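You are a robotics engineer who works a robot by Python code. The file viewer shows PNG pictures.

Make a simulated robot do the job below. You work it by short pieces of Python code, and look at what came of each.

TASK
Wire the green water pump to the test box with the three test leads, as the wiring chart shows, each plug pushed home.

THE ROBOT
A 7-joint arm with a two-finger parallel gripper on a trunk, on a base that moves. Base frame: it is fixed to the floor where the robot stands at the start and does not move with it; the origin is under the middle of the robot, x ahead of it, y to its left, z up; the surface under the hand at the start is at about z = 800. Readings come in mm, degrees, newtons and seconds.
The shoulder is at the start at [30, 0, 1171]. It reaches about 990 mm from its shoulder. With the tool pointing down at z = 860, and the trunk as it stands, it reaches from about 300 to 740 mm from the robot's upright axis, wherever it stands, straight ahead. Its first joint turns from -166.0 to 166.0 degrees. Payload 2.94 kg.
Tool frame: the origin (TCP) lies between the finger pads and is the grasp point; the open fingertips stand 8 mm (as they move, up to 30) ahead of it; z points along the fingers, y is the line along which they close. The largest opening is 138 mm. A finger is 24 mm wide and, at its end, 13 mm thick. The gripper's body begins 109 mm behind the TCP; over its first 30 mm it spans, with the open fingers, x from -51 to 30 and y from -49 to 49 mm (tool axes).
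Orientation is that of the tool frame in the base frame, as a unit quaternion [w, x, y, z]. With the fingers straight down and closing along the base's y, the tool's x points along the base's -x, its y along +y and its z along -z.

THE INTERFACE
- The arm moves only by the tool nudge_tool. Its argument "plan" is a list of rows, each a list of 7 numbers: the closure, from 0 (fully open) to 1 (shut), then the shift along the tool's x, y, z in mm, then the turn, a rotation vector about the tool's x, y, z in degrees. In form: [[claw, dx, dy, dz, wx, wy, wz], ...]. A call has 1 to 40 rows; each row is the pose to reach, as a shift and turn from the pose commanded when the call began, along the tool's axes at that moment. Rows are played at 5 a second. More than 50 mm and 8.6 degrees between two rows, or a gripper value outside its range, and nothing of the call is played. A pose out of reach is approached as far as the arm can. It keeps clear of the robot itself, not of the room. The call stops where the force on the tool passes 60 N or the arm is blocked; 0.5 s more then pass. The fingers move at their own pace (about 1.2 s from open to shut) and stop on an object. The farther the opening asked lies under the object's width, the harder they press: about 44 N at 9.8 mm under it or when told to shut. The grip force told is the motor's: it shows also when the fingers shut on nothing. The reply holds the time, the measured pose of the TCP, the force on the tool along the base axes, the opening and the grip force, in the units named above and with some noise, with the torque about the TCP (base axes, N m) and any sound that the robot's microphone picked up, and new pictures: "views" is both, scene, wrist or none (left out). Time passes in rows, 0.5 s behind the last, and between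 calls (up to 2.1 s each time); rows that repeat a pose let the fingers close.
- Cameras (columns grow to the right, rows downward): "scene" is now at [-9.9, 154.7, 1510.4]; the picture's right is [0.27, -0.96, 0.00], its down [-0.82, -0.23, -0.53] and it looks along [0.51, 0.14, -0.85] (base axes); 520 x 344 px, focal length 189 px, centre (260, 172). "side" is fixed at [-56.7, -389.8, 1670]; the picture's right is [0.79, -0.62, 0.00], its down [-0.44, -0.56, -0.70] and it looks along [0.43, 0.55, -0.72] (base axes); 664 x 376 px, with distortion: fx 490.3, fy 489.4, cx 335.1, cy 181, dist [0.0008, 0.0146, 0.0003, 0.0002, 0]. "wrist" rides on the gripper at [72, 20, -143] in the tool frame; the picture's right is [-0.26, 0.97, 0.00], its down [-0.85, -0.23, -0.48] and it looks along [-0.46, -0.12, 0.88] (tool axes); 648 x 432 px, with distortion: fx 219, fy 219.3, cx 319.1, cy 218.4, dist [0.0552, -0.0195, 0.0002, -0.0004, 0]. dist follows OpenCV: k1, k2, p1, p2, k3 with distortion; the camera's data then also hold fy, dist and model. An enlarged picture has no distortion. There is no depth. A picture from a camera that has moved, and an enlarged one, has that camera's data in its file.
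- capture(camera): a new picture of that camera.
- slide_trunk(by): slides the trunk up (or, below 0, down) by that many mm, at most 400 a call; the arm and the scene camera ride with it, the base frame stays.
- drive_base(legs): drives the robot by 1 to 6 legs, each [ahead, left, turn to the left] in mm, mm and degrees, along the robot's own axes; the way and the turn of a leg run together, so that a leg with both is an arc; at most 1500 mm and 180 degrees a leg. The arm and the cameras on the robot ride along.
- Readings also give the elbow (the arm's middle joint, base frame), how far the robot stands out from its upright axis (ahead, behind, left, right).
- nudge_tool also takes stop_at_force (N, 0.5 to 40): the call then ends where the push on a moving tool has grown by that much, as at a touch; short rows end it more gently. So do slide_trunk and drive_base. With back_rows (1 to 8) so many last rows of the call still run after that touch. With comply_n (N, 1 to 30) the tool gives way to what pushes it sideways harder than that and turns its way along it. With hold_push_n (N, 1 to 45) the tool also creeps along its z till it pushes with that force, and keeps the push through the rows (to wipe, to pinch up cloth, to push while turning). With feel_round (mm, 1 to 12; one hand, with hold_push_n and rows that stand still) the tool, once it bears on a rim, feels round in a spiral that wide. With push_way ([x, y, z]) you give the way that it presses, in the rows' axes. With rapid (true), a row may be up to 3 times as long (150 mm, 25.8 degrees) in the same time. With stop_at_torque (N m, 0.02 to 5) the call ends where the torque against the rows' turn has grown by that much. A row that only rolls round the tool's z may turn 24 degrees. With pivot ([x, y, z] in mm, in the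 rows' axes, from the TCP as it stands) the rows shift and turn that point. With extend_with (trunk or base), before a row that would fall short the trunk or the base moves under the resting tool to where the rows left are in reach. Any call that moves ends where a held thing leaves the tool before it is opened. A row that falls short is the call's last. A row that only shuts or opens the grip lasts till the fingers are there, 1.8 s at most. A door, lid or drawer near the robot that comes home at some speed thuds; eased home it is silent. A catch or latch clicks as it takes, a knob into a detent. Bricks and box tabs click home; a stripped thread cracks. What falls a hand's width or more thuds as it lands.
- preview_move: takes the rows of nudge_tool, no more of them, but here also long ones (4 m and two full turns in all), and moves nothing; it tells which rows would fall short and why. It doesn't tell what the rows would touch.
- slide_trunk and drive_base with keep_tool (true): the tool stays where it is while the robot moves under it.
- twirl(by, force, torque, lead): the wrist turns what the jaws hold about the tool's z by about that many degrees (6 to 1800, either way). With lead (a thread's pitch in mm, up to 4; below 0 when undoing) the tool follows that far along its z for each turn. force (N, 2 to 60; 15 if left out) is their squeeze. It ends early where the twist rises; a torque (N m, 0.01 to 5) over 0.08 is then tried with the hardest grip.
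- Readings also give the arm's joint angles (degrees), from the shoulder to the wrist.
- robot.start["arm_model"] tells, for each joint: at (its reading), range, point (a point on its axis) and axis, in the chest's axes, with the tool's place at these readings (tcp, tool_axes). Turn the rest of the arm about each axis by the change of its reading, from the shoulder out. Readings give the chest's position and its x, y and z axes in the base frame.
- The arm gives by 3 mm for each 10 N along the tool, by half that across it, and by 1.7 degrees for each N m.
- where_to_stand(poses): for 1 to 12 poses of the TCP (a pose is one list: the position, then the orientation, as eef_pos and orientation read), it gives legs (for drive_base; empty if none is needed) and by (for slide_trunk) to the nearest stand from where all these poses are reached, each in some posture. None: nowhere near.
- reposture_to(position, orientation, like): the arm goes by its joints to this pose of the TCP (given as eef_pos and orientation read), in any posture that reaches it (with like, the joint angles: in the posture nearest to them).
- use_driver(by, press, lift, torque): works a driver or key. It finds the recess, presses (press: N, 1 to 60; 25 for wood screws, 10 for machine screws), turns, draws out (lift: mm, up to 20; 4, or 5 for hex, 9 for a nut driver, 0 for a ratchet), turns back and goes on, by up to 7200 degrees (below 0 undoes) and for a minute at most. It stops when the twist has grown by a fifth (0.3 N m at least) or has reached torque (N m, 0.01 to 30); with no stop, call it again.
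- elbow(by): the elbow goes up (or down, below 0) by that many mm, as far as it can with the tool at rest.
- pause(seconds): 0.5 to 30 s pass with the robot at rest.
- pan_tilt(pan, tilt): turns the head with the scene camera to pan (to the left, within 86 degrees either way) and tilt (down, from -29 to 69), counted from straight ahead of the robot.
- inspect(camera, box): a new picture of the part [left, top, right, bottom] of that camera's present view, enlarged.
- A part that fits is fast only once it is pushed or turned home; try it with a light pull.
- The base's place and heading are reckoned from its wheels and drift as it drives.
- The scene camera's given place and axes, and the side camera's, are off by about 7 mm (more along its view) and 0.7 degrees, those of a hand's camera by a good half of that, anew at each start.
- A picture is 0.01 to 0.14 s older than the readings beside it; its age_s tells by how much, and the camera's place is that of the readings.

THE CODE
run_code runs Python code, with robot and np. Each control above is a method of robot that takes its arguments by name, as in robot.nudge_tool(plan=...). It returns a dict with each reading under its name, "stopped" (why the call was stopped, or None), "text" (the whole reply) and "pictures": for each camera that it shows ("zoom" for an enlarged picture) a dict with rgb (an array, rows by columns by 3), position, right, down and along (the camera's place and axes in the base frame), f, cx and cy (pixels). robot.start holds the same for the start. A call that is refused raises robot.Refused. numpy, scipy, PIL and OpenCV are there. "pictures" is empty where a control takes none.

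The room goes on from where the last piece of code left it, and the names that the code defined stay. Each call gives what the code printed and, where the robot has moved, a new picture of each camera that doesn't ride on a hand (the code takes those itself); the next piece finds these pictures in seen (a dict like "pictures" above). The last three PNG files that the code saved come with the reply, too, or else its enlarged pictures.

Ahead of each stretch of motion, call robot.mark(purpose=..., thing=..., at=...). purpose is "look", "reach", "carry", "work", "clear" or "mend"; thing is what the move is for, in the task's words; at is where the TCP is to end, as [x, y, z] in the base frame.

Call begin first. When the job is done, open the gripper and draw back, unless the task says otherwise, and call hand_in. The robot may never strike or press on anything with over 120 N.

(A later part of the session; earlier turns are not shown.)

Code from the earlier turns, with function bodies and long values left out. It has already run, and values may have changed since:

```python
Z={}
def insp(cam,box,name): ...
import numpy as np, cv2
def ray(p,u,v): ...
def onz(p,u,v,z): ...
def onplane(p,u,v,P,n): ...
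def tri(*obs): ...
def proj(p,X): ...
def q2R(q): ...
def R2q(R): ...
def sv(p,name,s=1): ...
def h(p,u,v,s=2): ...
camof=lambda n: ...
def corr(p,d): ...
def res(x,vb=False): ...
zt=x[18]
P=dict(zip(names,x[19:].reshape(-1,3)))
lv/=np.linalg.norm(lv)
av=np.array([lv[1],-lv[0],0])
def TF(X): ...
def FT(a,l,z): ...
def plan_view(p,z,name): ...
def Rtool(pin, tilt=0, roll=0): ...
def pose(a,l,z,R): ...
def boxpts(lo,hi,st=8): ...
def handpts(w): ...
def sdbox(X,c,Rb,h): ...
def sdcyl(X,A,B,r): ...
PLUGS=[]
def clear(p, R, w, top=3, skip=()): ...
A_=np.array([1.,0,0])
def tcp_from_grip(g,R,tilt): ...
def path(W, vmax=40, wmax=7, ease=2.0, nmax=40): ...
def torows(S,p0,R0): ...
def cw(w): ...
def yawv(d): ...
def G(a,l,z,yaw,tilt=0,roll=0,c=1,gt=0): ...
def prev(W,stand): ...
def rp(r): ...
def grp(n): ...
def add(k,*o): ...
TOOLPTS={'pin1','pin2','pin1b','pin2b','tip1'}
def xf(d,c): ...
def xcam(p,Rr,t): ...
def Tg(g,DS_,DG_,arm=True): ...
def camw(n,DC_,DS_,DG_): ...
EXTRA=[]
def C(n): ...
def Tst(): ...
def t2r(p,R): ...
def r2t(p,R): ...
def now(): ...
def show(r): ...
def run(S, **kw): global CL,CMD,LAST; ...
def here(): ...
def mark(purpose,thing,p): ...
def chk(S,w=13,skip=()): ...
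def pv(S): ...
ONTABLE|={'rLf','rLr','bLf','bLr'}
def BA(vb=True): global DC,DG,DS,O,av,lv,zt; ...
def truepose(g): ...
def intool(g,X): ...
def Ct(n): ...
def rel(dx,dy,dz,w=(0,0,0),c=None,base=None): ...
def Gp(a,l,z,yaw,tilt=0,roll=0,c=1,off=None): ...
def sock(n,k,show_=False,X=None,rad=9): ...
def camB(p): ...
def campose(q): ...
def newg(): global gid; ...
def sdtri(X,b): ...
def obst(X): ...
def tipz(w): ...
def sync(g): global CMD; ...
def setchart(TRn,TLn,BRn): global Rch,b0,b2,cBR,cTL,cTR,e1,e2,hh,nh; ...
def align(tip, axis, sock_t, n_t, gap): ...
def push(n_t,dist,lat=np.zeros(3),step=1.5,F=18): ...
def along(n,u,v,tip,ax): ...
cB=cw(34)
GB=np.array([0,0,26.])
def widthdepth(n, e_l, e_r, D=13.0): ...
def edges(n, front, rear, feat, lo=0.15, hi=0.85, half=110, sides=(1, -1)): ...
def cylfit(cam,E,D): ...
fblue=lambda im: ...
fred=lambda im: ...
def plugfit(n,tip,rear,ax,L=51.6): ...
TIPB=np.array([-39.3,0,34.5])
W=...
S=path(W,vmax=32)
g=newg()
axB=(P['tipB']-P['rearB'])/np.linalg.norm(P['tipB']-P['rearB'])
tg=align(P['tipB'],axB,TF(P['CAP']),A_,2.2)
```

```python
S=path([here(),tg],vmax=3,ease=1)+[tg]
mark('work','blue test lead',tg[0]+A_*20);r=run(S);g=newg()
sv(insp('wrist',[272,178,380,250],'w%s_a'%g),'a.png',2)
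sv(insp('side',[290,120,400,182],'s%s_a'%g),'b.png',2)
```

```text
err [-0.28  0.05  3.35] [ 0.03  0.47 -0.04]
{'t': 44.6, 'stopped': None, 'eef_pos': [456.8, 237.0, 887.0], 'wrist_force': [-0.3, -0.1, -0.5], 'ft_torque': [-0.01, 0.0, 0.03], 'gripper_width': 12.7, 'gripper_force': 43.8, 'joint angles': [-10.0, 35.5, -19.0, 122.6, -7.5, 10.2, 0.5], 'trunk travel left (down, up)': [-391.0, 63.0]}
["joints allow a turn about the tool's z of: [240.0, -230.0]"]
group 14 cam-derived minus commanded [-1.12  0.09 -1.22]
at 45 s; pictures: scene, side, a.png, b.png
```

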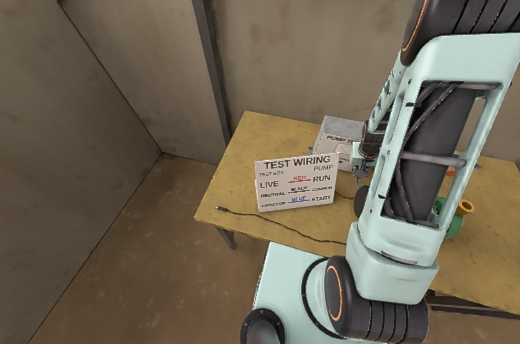

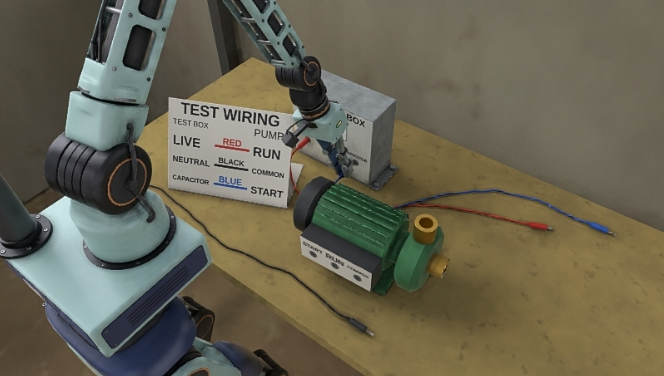

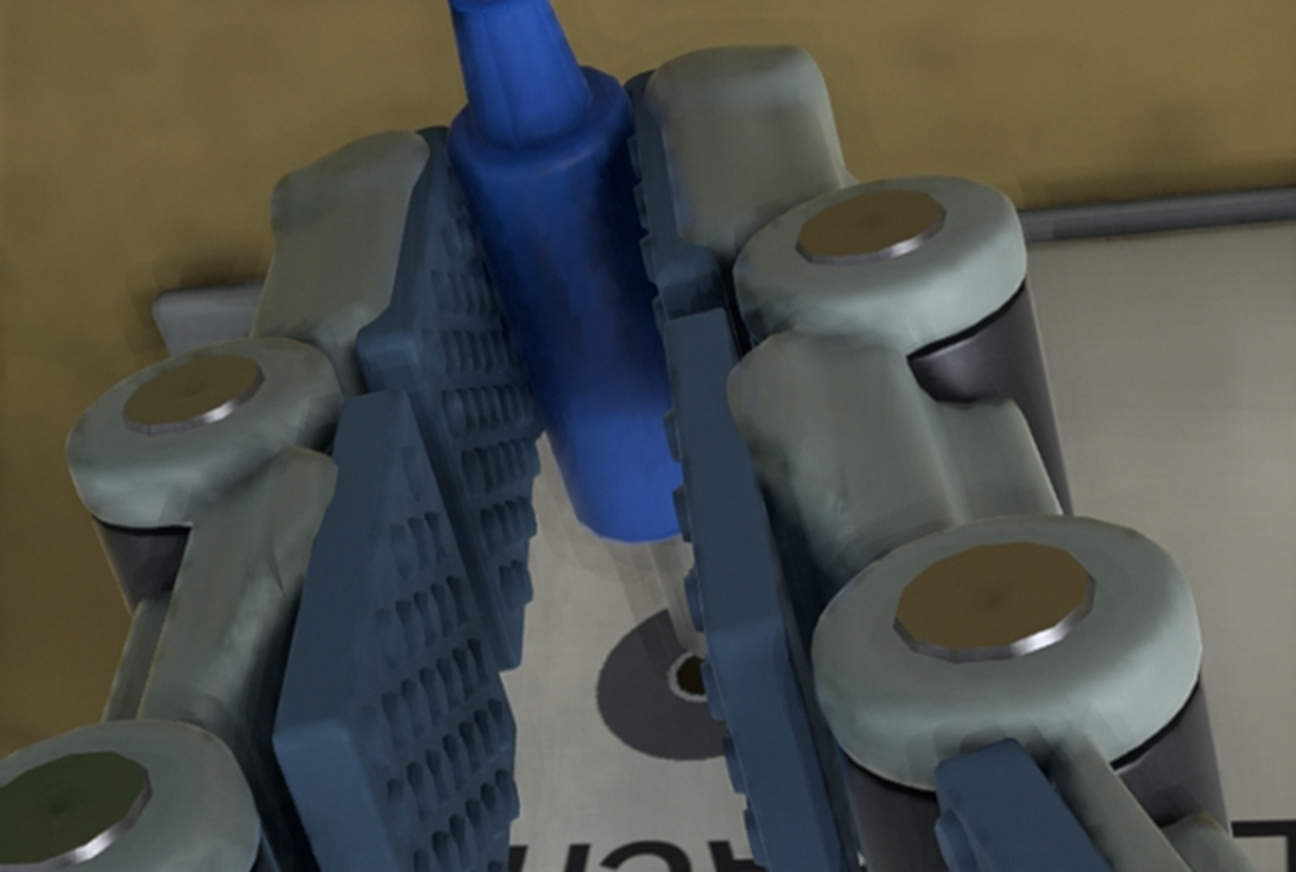

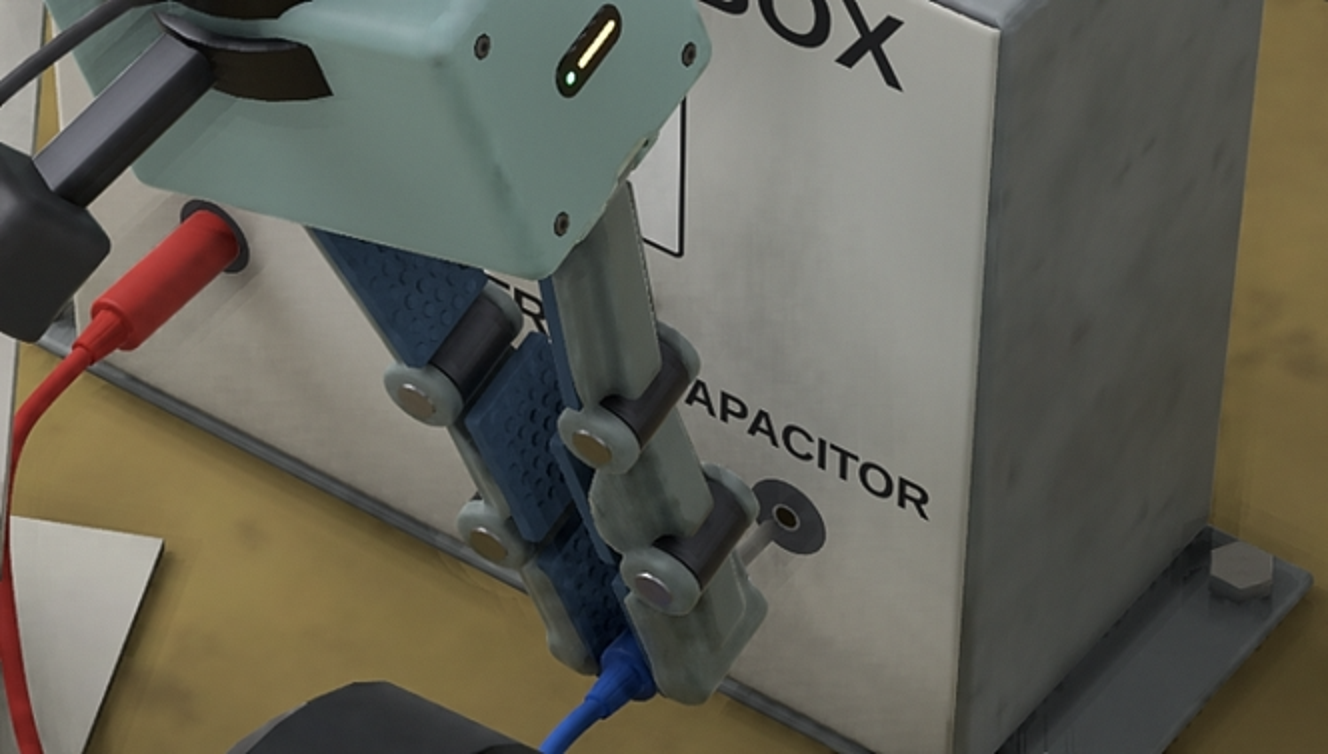

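```python
def reloff(views,sock_w):
    # views: (picture, tip px, socket px) in 2x pictures; returns tip minus socket in the table frame
    A=[];b=[]
    for n,tp,sk in views:
        cam=C(n);o,d=ray(cam,sk[0]/2,sk[1]/2);_,d2=ray(cam,tp[0]/2,tp[1]/2);D=np.linalg.norm(sock_w-o)
        M=np.eye(3)-np.outer(d2,d2);A.append(M);b.append(M@(d2-d)*D)
    x=np.linalg.lstsq(np.vstack(A),np.hstack(b),rcond=None)[0];return np.array([x@av,x@lv,x[2]])
e=reloff([('w14_a',(702,653),(704,676)),('s14_a',(777,522),(787,516.5))],P['CAP']);print(e)
r=push(A_,-e[0]+27,lat=-np.array([0,e[1],e[2]]),step=2.0,F=24)
g=newg()
sv(insp('wrist',[272,178,380,250],'w%s_a'%g),'a.png',2)
sv(insp('side',[290,120,400,182],'s%s_a'%g),'b.png',2)
```

```text
[-2.82  0.51  0.3 ]
err [-8.16 -2.16  2.05] [-0.5   1.17 -0.42]
{'t': 48.2, 'stopped': None, 'eef_pos': [477.7, 242.6, 885.4], 'wrist_force': [-14.3, -0.9, 2.6], 'ft_torque': [-0.06, 0.21, -0.02], 'gripper_width': 12.7, 'gripper_force': 44.6, 'joint angles': [-9.4, 37.7, -18.2, 117.3, -7.1, 14.1, 0.5], 'trunk travel left (down, up)': [-391.0, 63.0]}
['mean force: [-15.29, -2.23, 2.85]', "joints allow a turn about the tool's z of: [240.0, -230.0]", 'heard: snap']
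moved [21.64 -0.2  -1.6 ] force [-15.33   1.95   2.85]
group 15 cam-derived minus commanded [-9.09 -2.66  0.97]
at 48 s; pictures: scene, side, a.png, b.png
```

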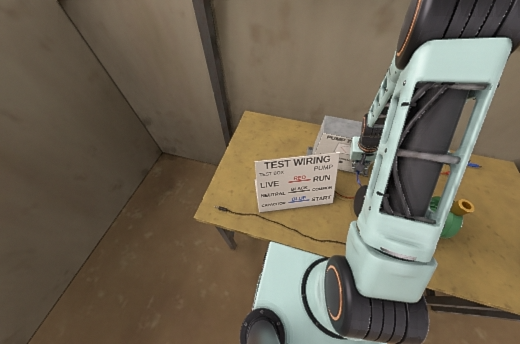

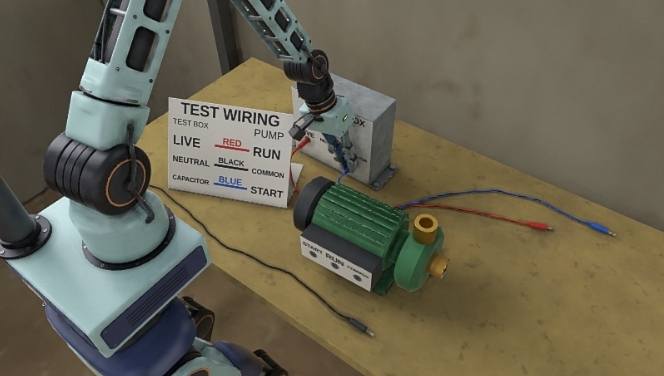

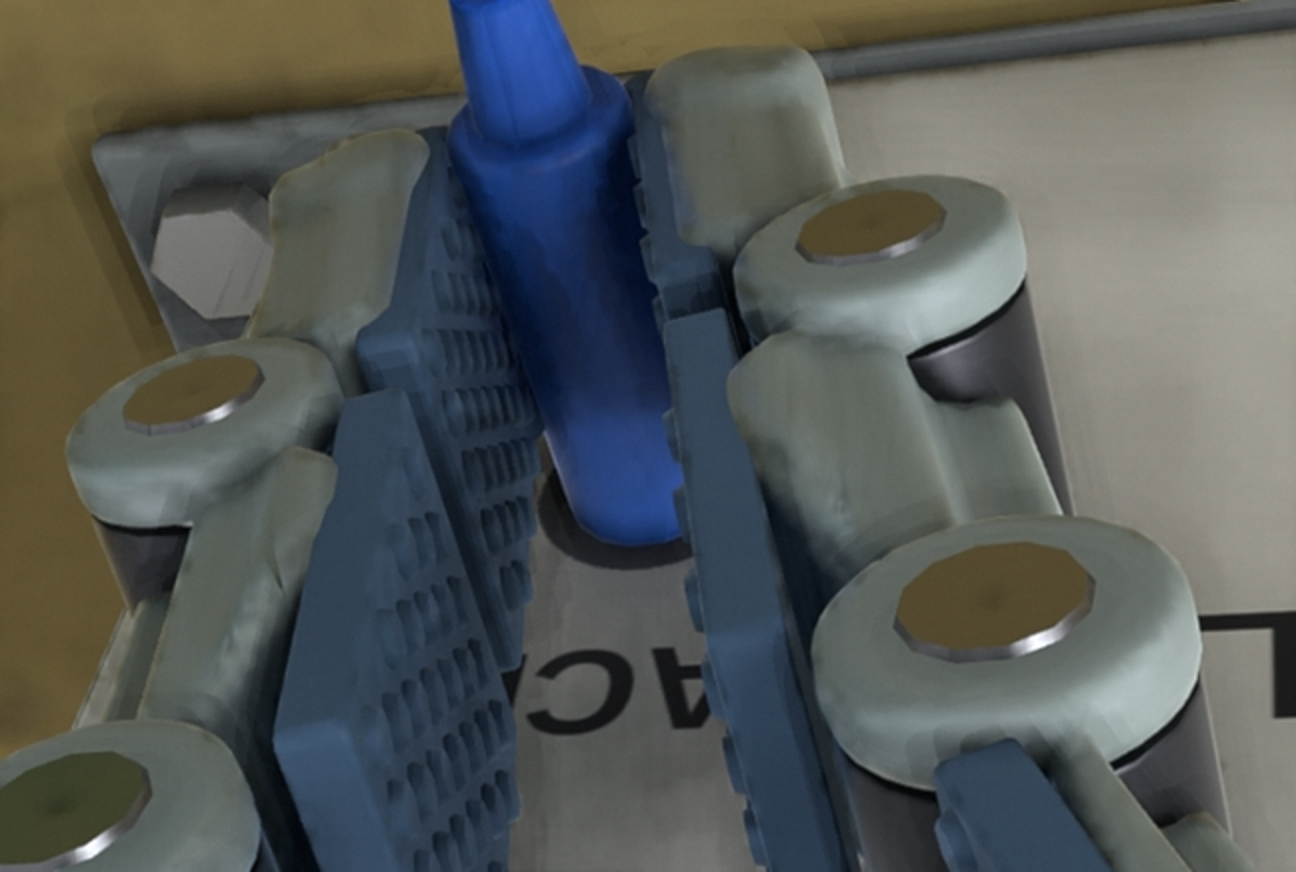

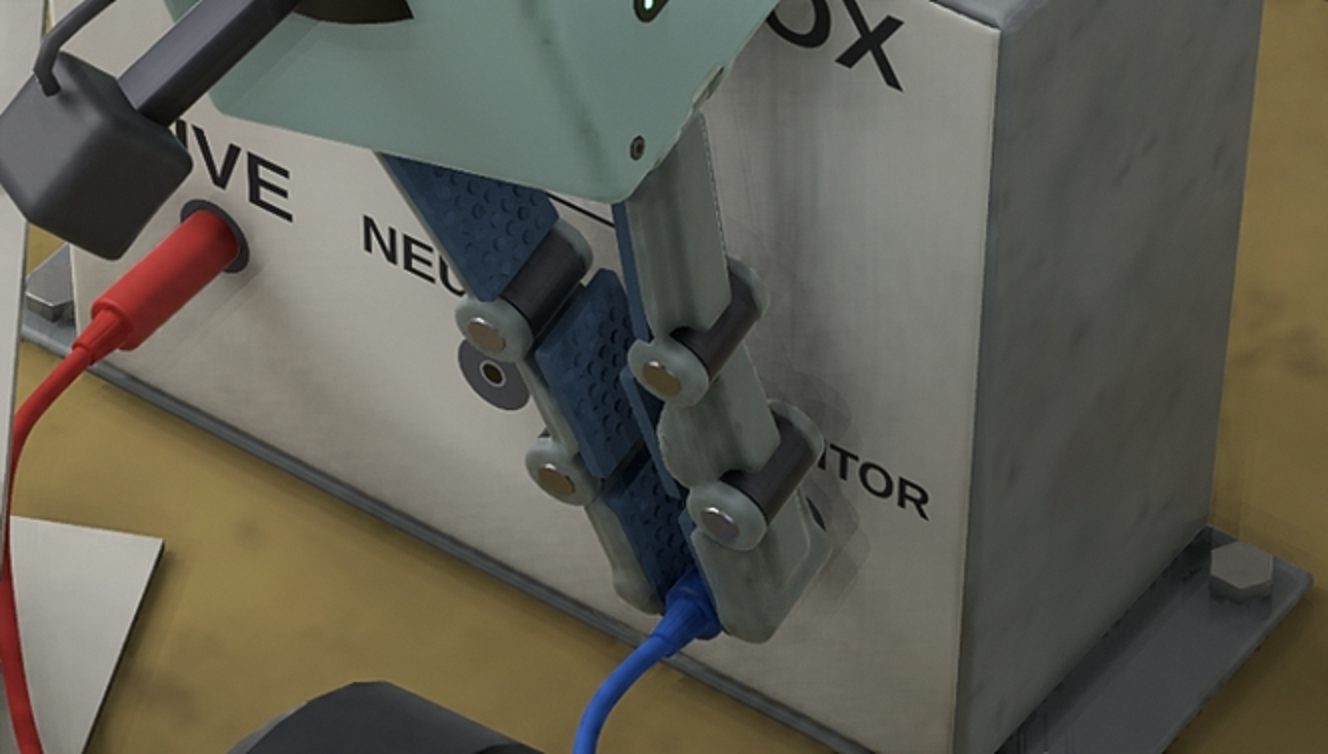

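```python
r=push(A_,-11.3,step=2.5,F=None);g=newg()
sv(insp('wrist',[272,178,380,250],'w%s_a'%g),'a.png',1)
sv(insp('scene',[200,192,250,225],'c%s_a'%g),'b.png',2)
sv(insp('side',[320,295,430,357],'s%s_a'%g),'c.png',2)
```

```text
err [2.19 0.79 1.55] [-0.24  0.07 -0.16]
{'t': 49.7, 'stopped': None, 'eef_pos': [477.2, 242.4, 884.9], 'wrist_force': [2.1, 1.4, -0.8], 'ft_torque': [0.02, 0.04, 0.01], 'gripper_width': 12.7, 'gripper_force': 44.0, 'joint angles': [-9.8, 37.1, -18.6, 118.9, -7.2, 11.8, 0.7], 'trunk travel left (down, up)': [-391.0, 63.0]}
['mean force: [2.68, 1.96, -1.03]', "joints allow a turn about the tool's z of: [240.0, -230.0]"]
moved [-0.54 -0.06 -0.5 ] force [ 3.11  1.17 -1.03]
group 16 cam-derived minus commanded [ 1.8   0.52 -0.05]
at 50 s; pictures: scene, side, a.png, b.png, c.png
```

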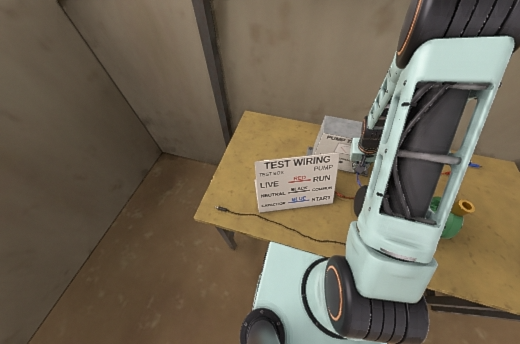

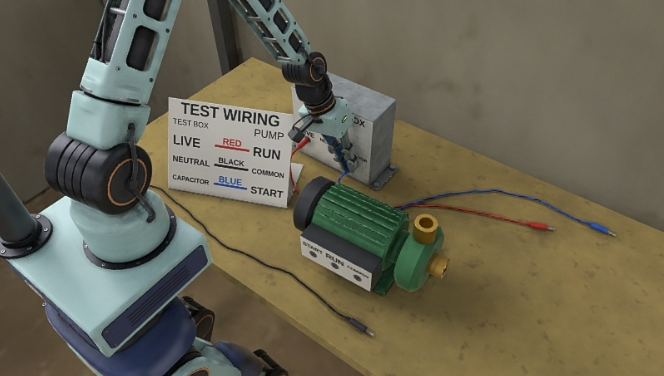

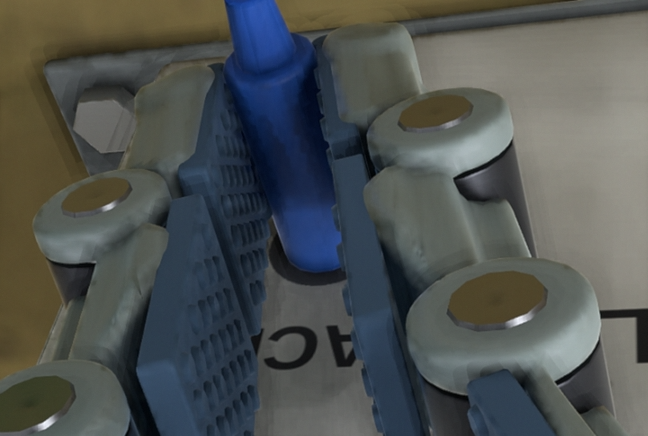

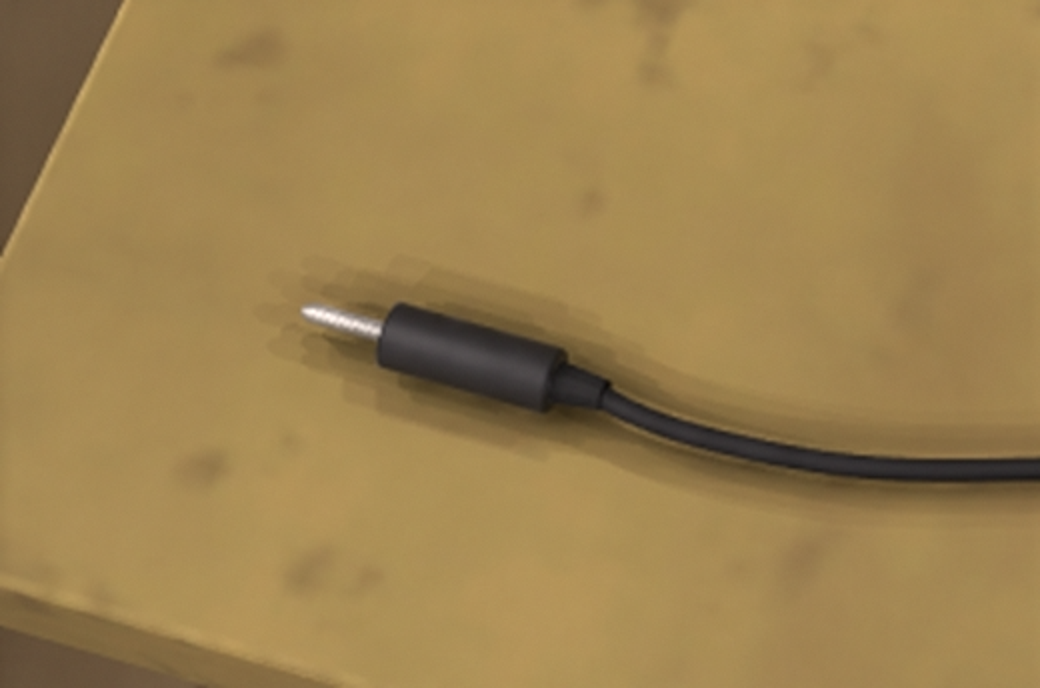

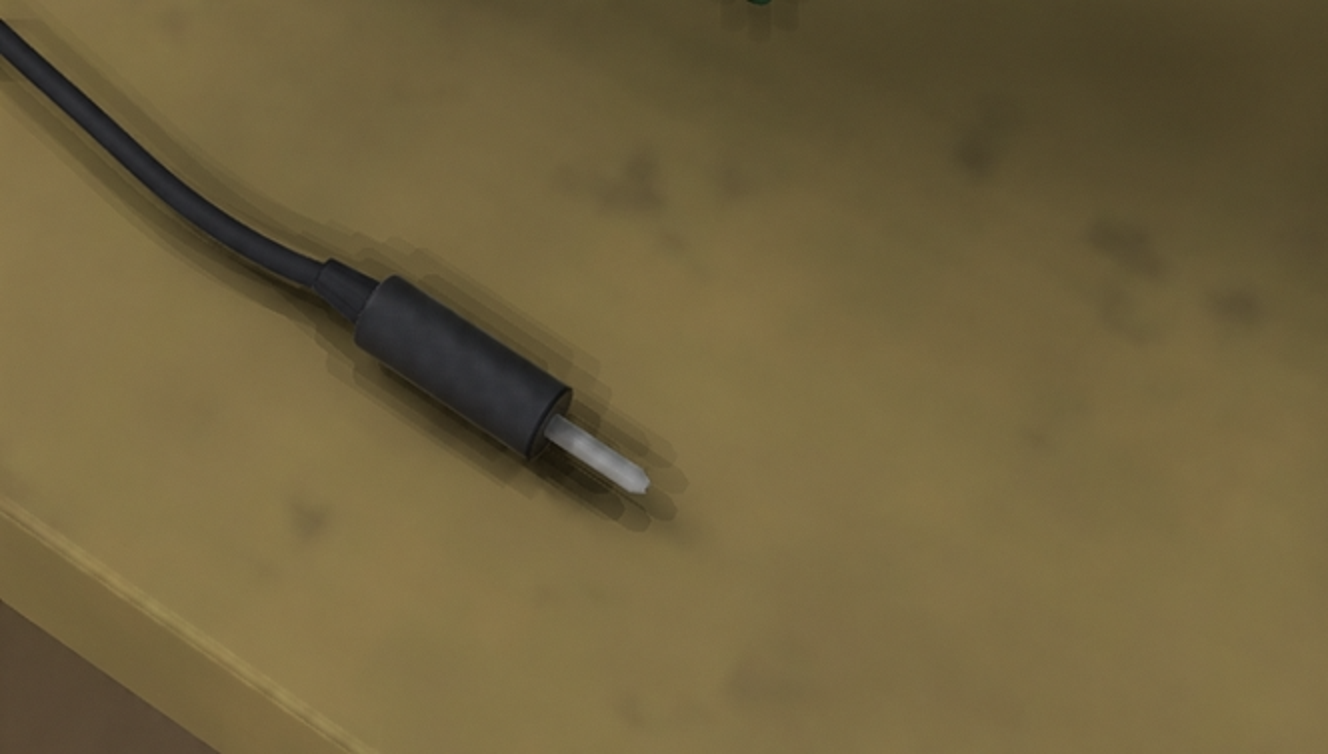

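```python
zp=zt+6.35
kt=TF(onz(C('s16_a'),648/2,489/2,zp));kr=TF(onz(C('s16_a'),374/2,309/2,zp));print('black R',kt,kr,np.linalg.norm(kt-kr))
lt=TF(onz(C('c16_a'),301/2,311/2,zp));lr=TF(onz(C('c16_a'),556/2,380/2,zp));print('black L',lt,lr,np.linalg.norm(lt-lr))
PLUGS[:]=[([-44,71.8,59.3],[0,71.8,59.3],6.5)]
def over(tip,rear,h,tilt=0,c=cB,g=22.0):
    d=(tip-rear)/np.linalg.norm(tip-rear);gp=tip-d*(18.3+g);return Gp(gp[0],gp[1],h,np.degrees(np.arctan2(d[1],d[0])),tilt,0,c=c,off=GB)
h0=here();p1=(h0[0]+A_*2,h0[1],cB)
W=[p1,rel(0,0,-55,base=p1),Gp(-110,-130,190,-22,5,-5,c=cB),Gp(-260,-250,175,-68,0,0,c=cB),Gp(-318,-292,110,-87,c=cB),over(kt,kr,52)]
S=[(p1[0],p1[1],1.0),p1,p1]+path(W,vmax=34,wmax=7.5);chk(S[3:],34);pv(S)
mark('clear','blue test lead',W[1][0]);r=run(S[:7])
mark('reach','black test lead',W[-1][0]);r=run(path([here()]+W[2:],vmax=34,wmax=7.5))
g=newg()
sv(Z['W'+g],'a.png',2)
sv(insp('wrist',[262,155,382,235],'w%s_a'%g),'b.png',2)
sv(insp('side',[290,240,430,350],'s%s_a'%g),'c.png',2)
```

```text
black R [-320.63 -334.21    6.35] [-320.46 -282.35    6.35] 51.857620577049886
black L [-315.89  455.43    6.35] [-315.71  403.46    6.35] 51.973973925237566
19 rows; least clearance [((2.0, 'body', 'box'), 0), ((14.2, 'fing', 'box'), 1), ((18.6, 'fing', 'pump'), 17)]
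every row is in reach
err [0.59 1.86 2.28] [-0.02  0.14 -0.26]
{'t': 52.2, 'stopped': None, 'eef_pos': [447.8, 233.2, 974.6], 'wrist_force': [-0.7, -0.9, 0.1], 'ft_torque': [0.01, -0.01, -0.02], 'gripper_width': 33.7, 'gripper_force': 0.2, 'joint angles': [-10.2, 22.5, -20.4, 121.6, -6.1, 25.8, -0.3], 'trunk travel left (down, up)': [-391.0, 63.0]}
["joints allow a turn about the tool's z of: [230.0, -220.0]"]
err [-3.7  -0.66  3.78] [-0.26  0.2  -0.28]
{'t': 55.9, 'stopped': None, 'eef_pos': [254.7, -58.9, 881.2], 'wrist_force': [-0.2, -0.1, 0.0], 'ft_torque': [0.01, 0.0, 0.03], 'gripper_width': 33.7, 'gripper_force': 0.1, 'joint angles': [37.4, 34.2, -27.7, 126.4, 34.8, 26.8, -2.4], 'trunk travel left (down, up)': [-391.0, 63.0]}
["joints allow a turn about the tool's z of: [200.0, -260.0]"]
group 17 cam-derived minus commanded [-2.03  0.2   1.7 ]
at 56 s; pictures: scene, side, a.png, b.png, c.png
```

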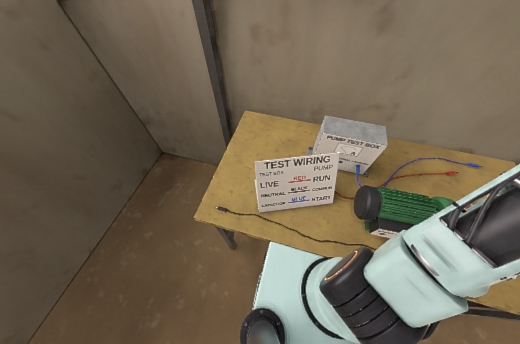

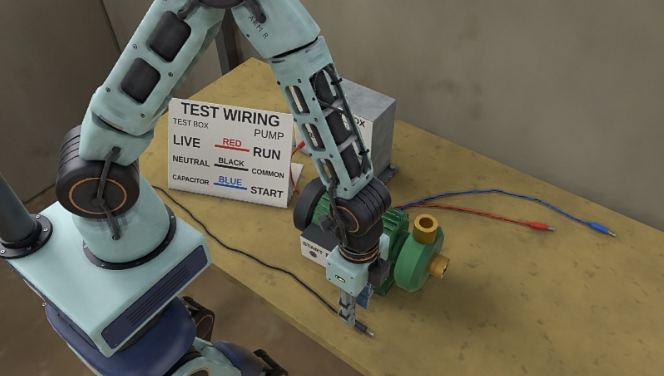

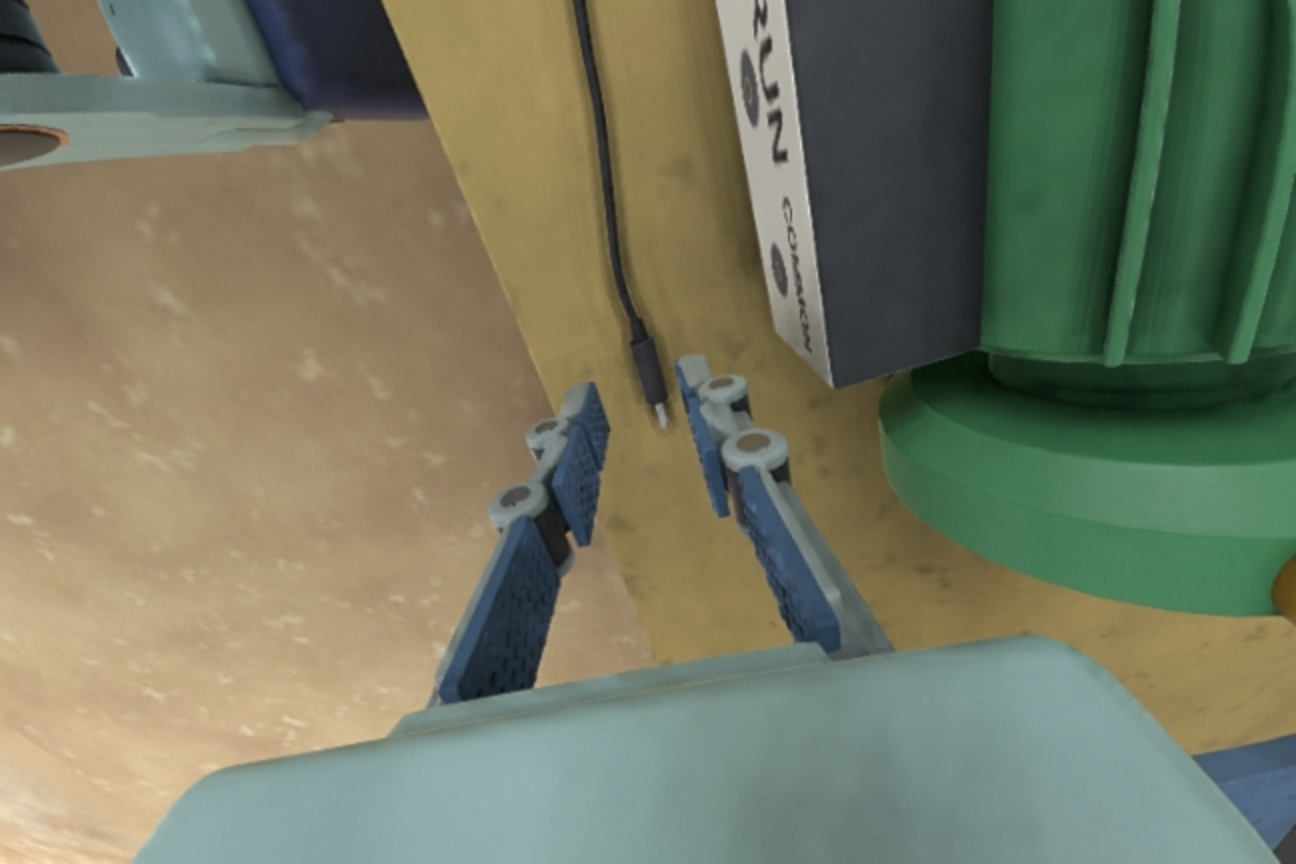

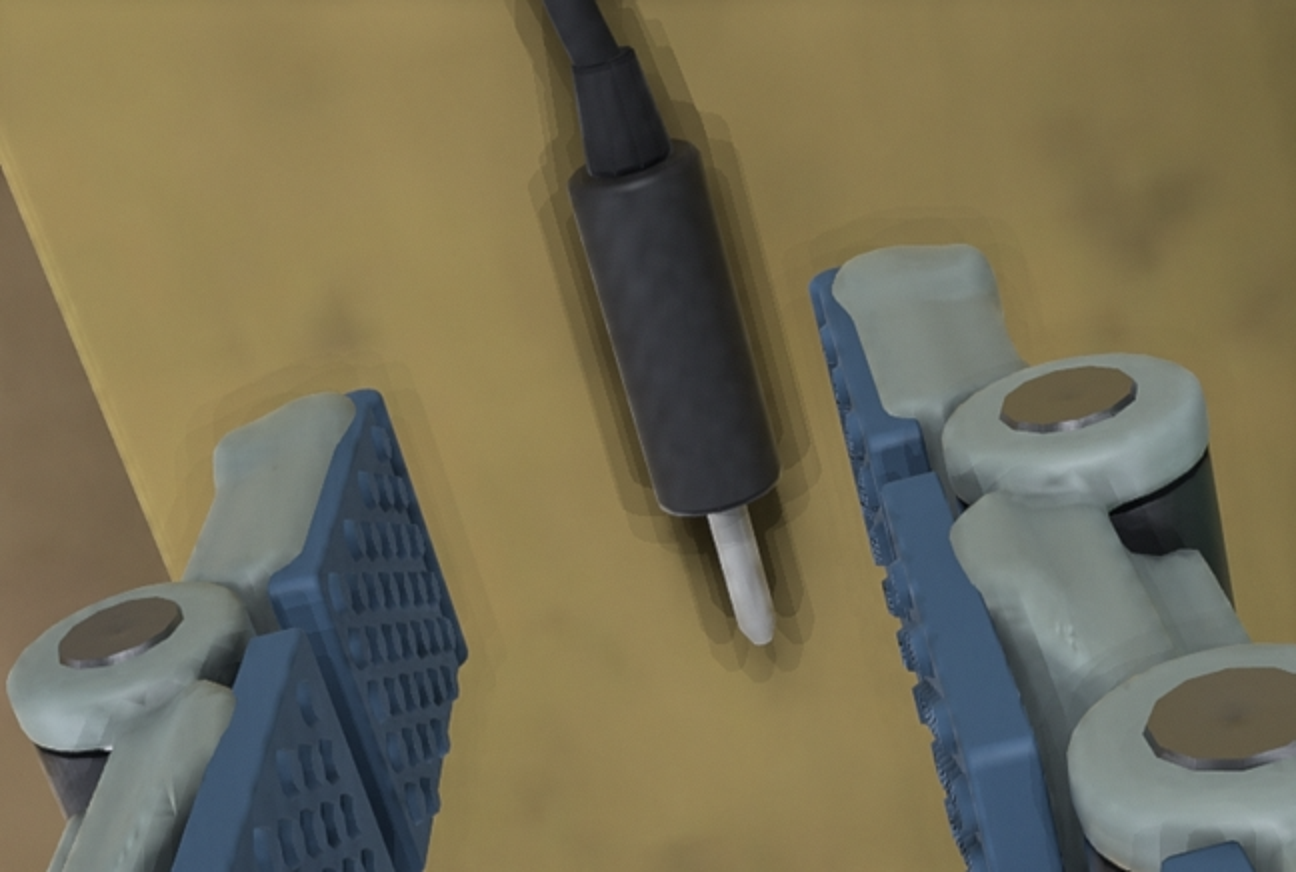

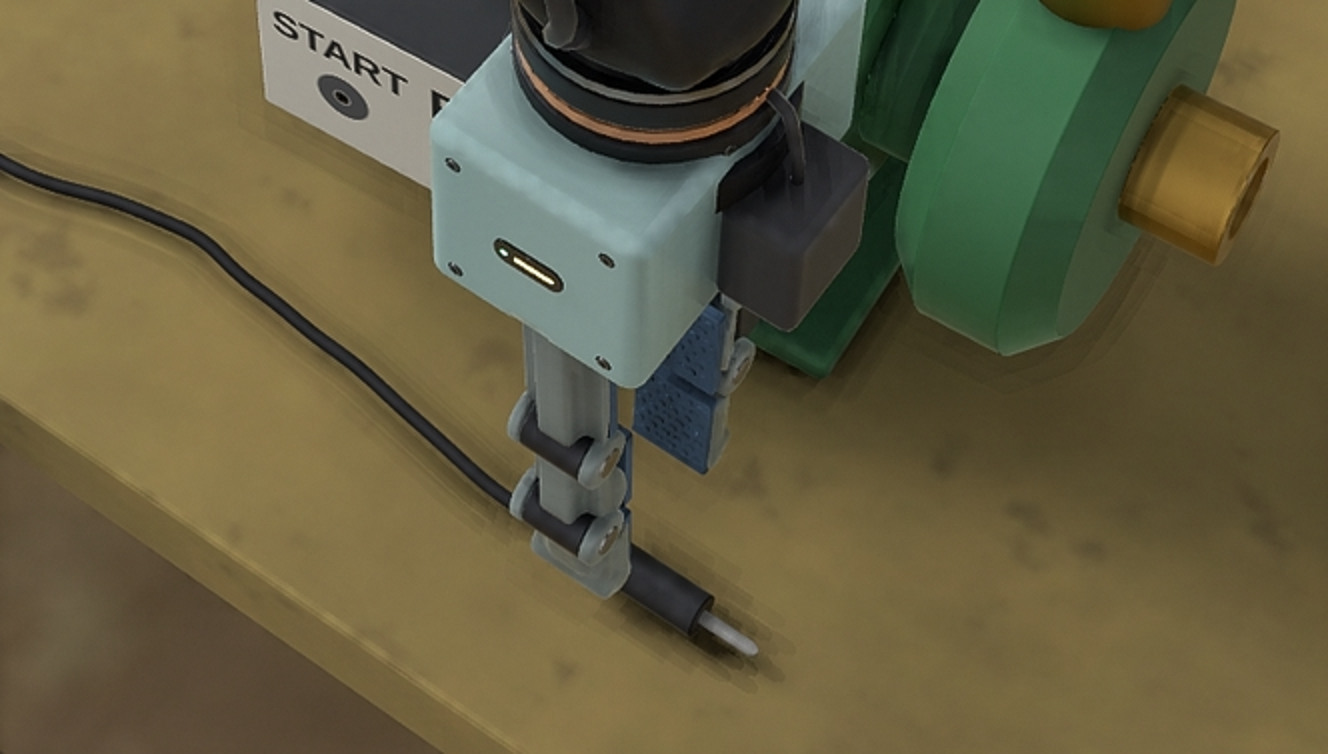

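```python
sv(insp('wrist',[330,20,480,200],'w17_b'),'a.png',2)
add('kR',('w17_a',762,643,2),('s16_a',648,489,2));add('kRr',('w17_a',633,164,2),('s16_a',374,309,2));P['kRr']=FT(*kr);ONTABLE.add('kRr')
add('START',('s17_a',343,97.5,2))
o=[sock('w17_b',k,rad=14) for k in('COM','RUN')]
for k in('pTR','pBR'): print(k,proj(C('w17_b'),P[k])*2)
fblk=lambda im:-(im[...,0]+im[...,1])/2+im[...,2]*.8
print(cylfit(Ct('w17_a'),edges('w17_a',(720,490),(633,164),fblk),12.7))
```

```text
COM w17_b pred [286.1  275.01] found 288.0 275.9 axes mm [ 4.39 20.16] 1.0
RUN w17_b pred [246.74  56.87] found 249.4 57.8 axes mm [ 5.29 27.32] 1.0
pTR [707.97 841.19]
pBR [568.71 702.87]
(array([-7.73,  2.81, 79.94]), array([ 1.  , -0.  , -0.04]))
at 56 s; pictures: a.png
```

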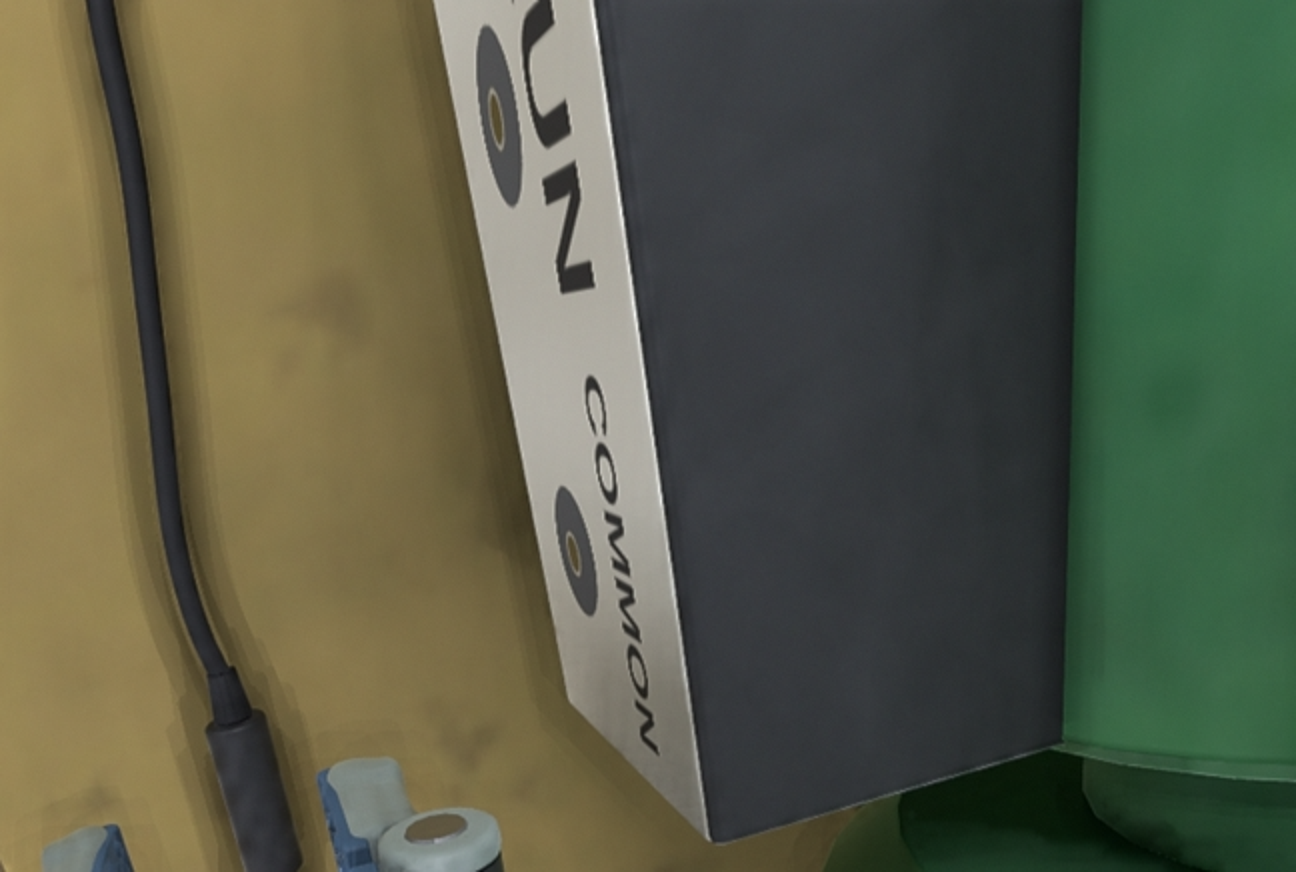

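```python
add('COM',('w17_b',573.5,552,2));add('RUN',('w17_b',497.5,117,2));add('pTR',('w17_b',708,841,2));add('pBR',('w17_b',568,698,2))
BA()
for k in('kR','kRr','COM','RUN','START'): print(k,TF(P[k]),intool('17',P[k]))
print(plugfit('w17_a',(762,643),(633,164),np.array([-1,0,0.]),51.9))
```

```text
boxBR c_box [-1.24  0.01]
boxBR w1_a [-1.38  0.23]
pTR s_pump [-0.97 -0.93]
tabBR c_hand [1.14 1.89]
tabBR W0 [1.16 0.66]
cost 34.4 zt 799.4 {'scene': array([-5.96, -4.13, -1.91,  0.62, -0.11, -0.23]), 'side': array([ 0.75,  1.86, -0.22, -0.1 ,  0.1 ,  0.37]), 'wrist': array([-1.56,  0.02,  0.67, -0.16,  0.01, -0.08])} {1: array([-0.46,  2.91,  0.18,  0.02, -0.01, -0.62])} yaw 15.546657615095077
5 [-1.21 -0.18 -1.65 -0.22 -0.1  -0.12]
11 [-0.6  -1.49 -0.84  0.01 -0.1   0.13]
13 [ 0.3  -0.34 -0.35 -0.11 -0.05  0.07]
16 [0. 0. 0. 0. 0. 0.]
17 [-0.35  0.08  0.78 -0.04  0.07  0.06]
kR [-320.18 -333.83    6.68] [-40.68   3.06  74.08]
kRr [-319.72 -282.23    6.4 ] [10.92  3.14 74.22]
COM [-263.13 -256.59   58.91] [36.84 59.39 21.48]
RUN [-266.   -204.72   58.91] [88.69 56.12 21.35]
START [-268.92 -152.86   58.89] [140.52  52.82  21.24]
(array([-41.05,   3.16,  74.42]), array([10.85,  3.25, 74.43]))
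at 56 s; pictures: none, as the robot has not moved
```

```python
sync('17')
end=rel(-0.6,3.1,49.0)
S=path([here(),rel(-.5,2.8,26),end],vmax=14,ease=2)+[end,end[:2]+(1.0,)]
r=run(S);g=newg()
sv(insp('wrist',[272,178,380,250],'w%s_a'%g),'a.png',2)
sv(insp('side',[320,295,430,357],'s%s_a'%g),'b.png',2)
```

```text
err [0.83 1.28 1.41] [-0.07  0.09 -0.04]
{'t': 58.3, 'stopped': None, 'eef_pos': [259.9, -56.6, 832.3], 'wrist_force': [0.0, -0.4, 0.2], 'ft_torque': [-0.01, -0.02, 0.0], 'gripper_width': 13.2, 'gripper_force': 43.7, 'joint angles': [43.0, 41.0, -20.5, 124.8, 40.0, 20.6, -6.7], 'trunk travel left (down, up)': [-391.0, 63.0]}
['mean force: [-0.01, -0.15, -0.07]', "joints allow a turn about the tool's z of: [200.0, -260.0]"]
group 18 cam-derived minus commanded [ 0.68  0.91 -0.21]
at 58 s; pictures: scene, side, a.png, b.png
```

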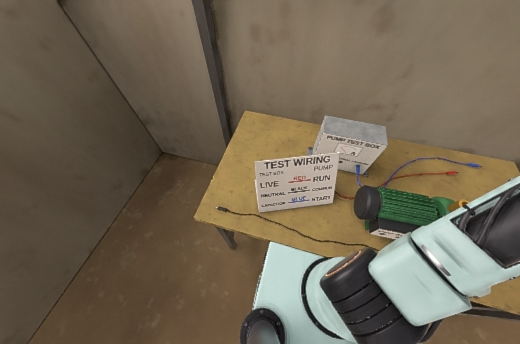

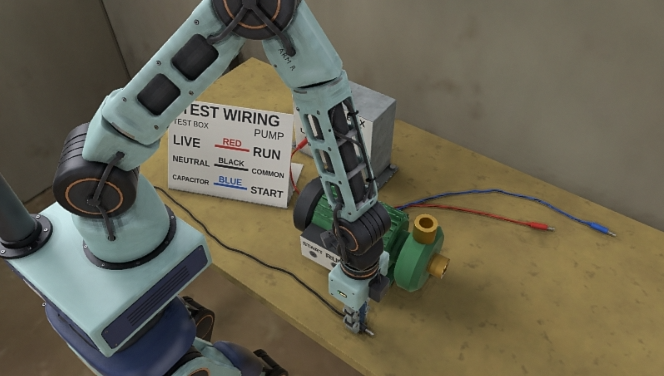

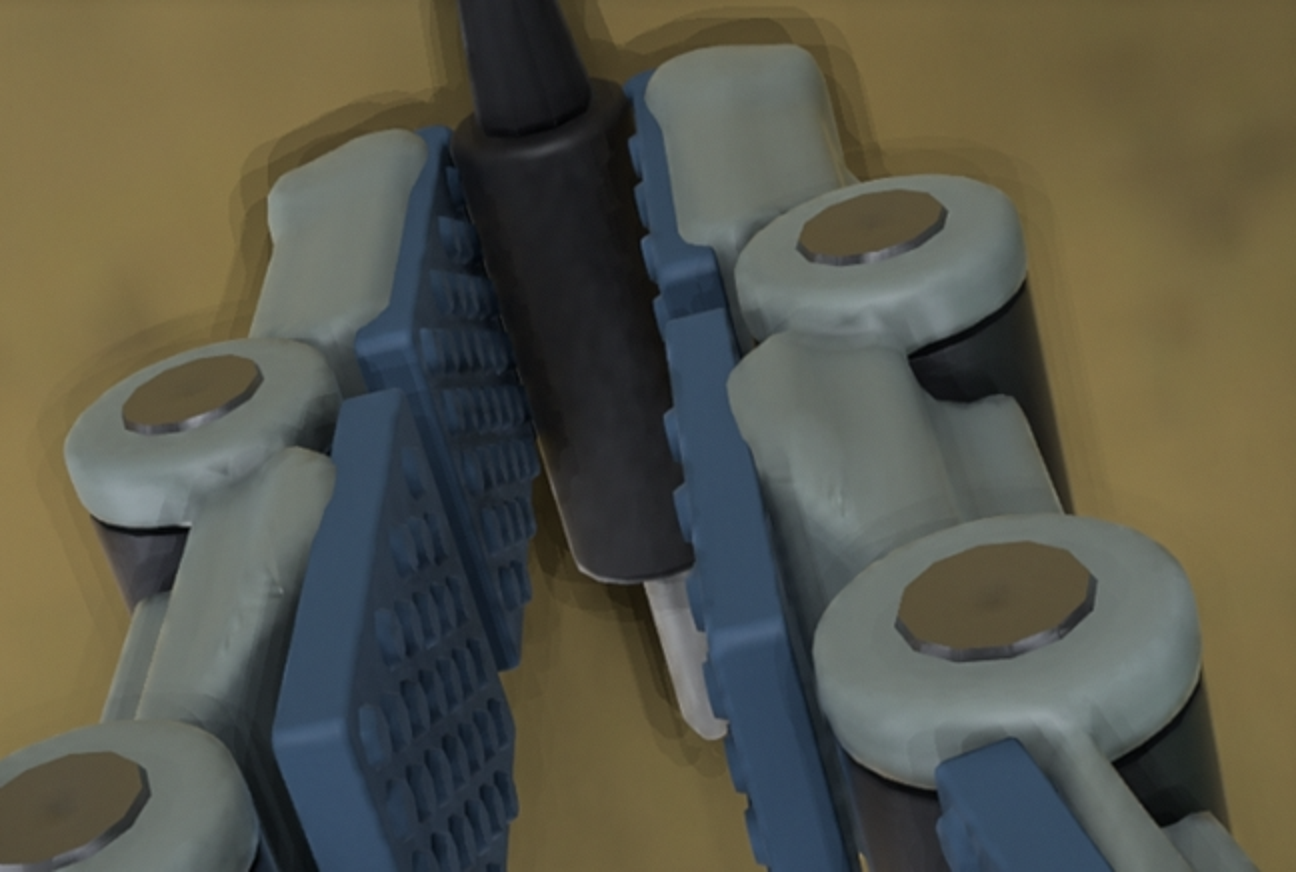

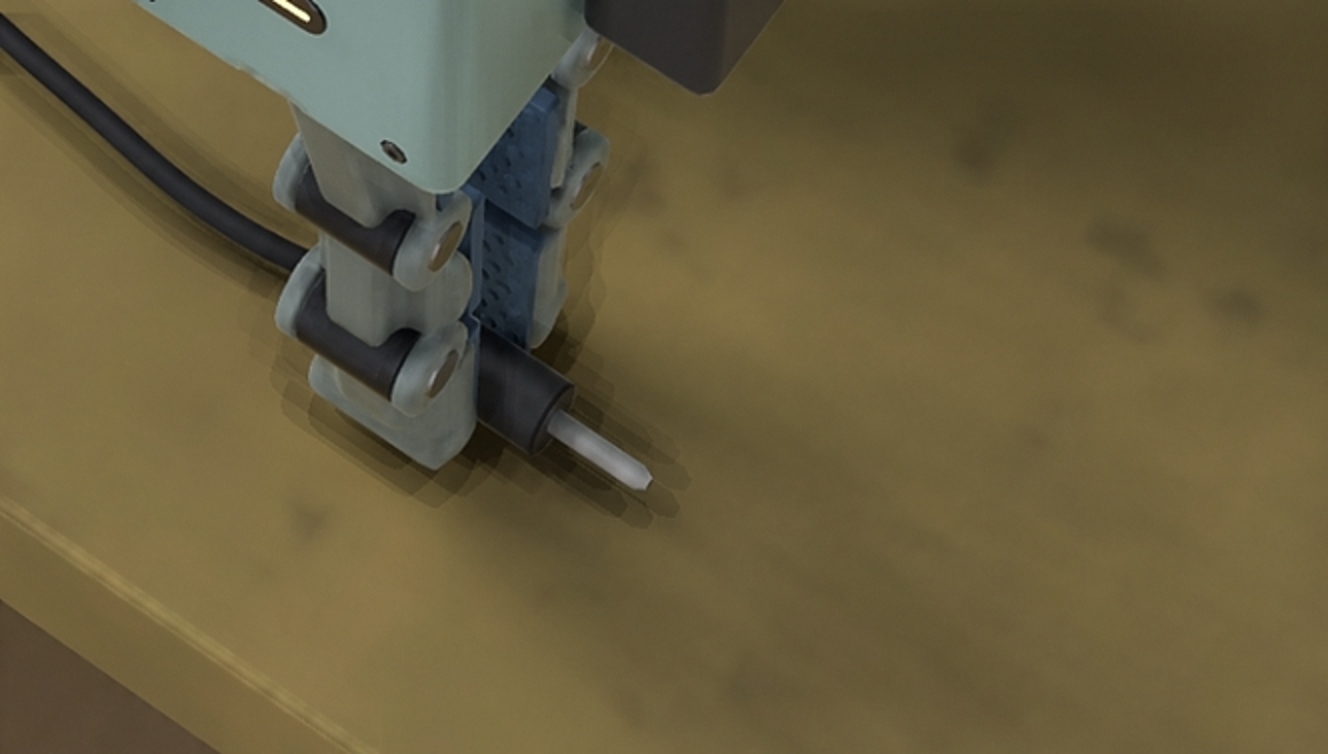

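```python
TK,RK=plugfit('w18_a',(714,737),(541,113),np.array([-1,0,0.]),51.9);print(TK,RK)
d_=TF(P['START'])-TF(P['COM']);yawP=np.degrees(np.arctan2(-d_[0],d_[1]));nP=yawv(yawP);print(yawP)
sc=TF(P['COM'])-nP*8
W=[here(),Gp(-321,-290,35,-75,0,-2,off=GB),Gp(-319,-272,57,-35,0,-9,off=GB),Gp(sc[0],sc[1],sc[2],yawP,0,-14,off=TK)]
S=path(W,vmax=20,wmax=7);chk(S[1:],skip=('table',));pv(S);print([round((p+R@TK)[0]) for p,R,c in S])
mark('carry','black test lead',S[-1][0]);r=run(S);g=newg()
sv(Z['W'+g],'a.png',2)
sv(insp('wrist',[272,178,380,250],'w%s_a'%g),'b.png',2)
sv(insp('side',[290,245,400,307],'s%s_a'%g),'c.png',2)
```

```text
[-39.87  -0.25  24.79] [12.02  0.33 24.85]
3.194660204811651
15 rows; least clearance [((21.7, 'fing', 'pump'), 0), ((22.9, 'fing', 'pump'), 5), ((22.9, 'fing', 'pump'), 6)]
every row is in reach
[-319, -316, -312, -308, -304, -299, -295, -291, -287, -284, -281, -278, -275, -273, -272, -271]
err [ 1.39 -0.56  0.17] [ 0.05 -0.17  0.04]
{'t': 61.9, 'stopped': None, 'eef_pos': [257.3, -17.0, 882.3], 'wrist_force': [0.5, 1.2, -0.7], 'ft_torque': [0.02, -0.03, -0.02], 'gripper_width': 13.5, 'gripper_force': 43.9, 'joint angles': [33.7, 27.1, -18.2, 141.5, -5.1, 1.3, -47.6], 'trunk travel left (down, up)': [-391.0, 63.0]}
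["joints allow a turn about the tool's z of: [300.0, -200.0]"]
group 19 cam-derived minus commanded [ 0.85  0.32 -0.82]
at 62 s; pictures: scene, side, a.png, b.png, c.png
```

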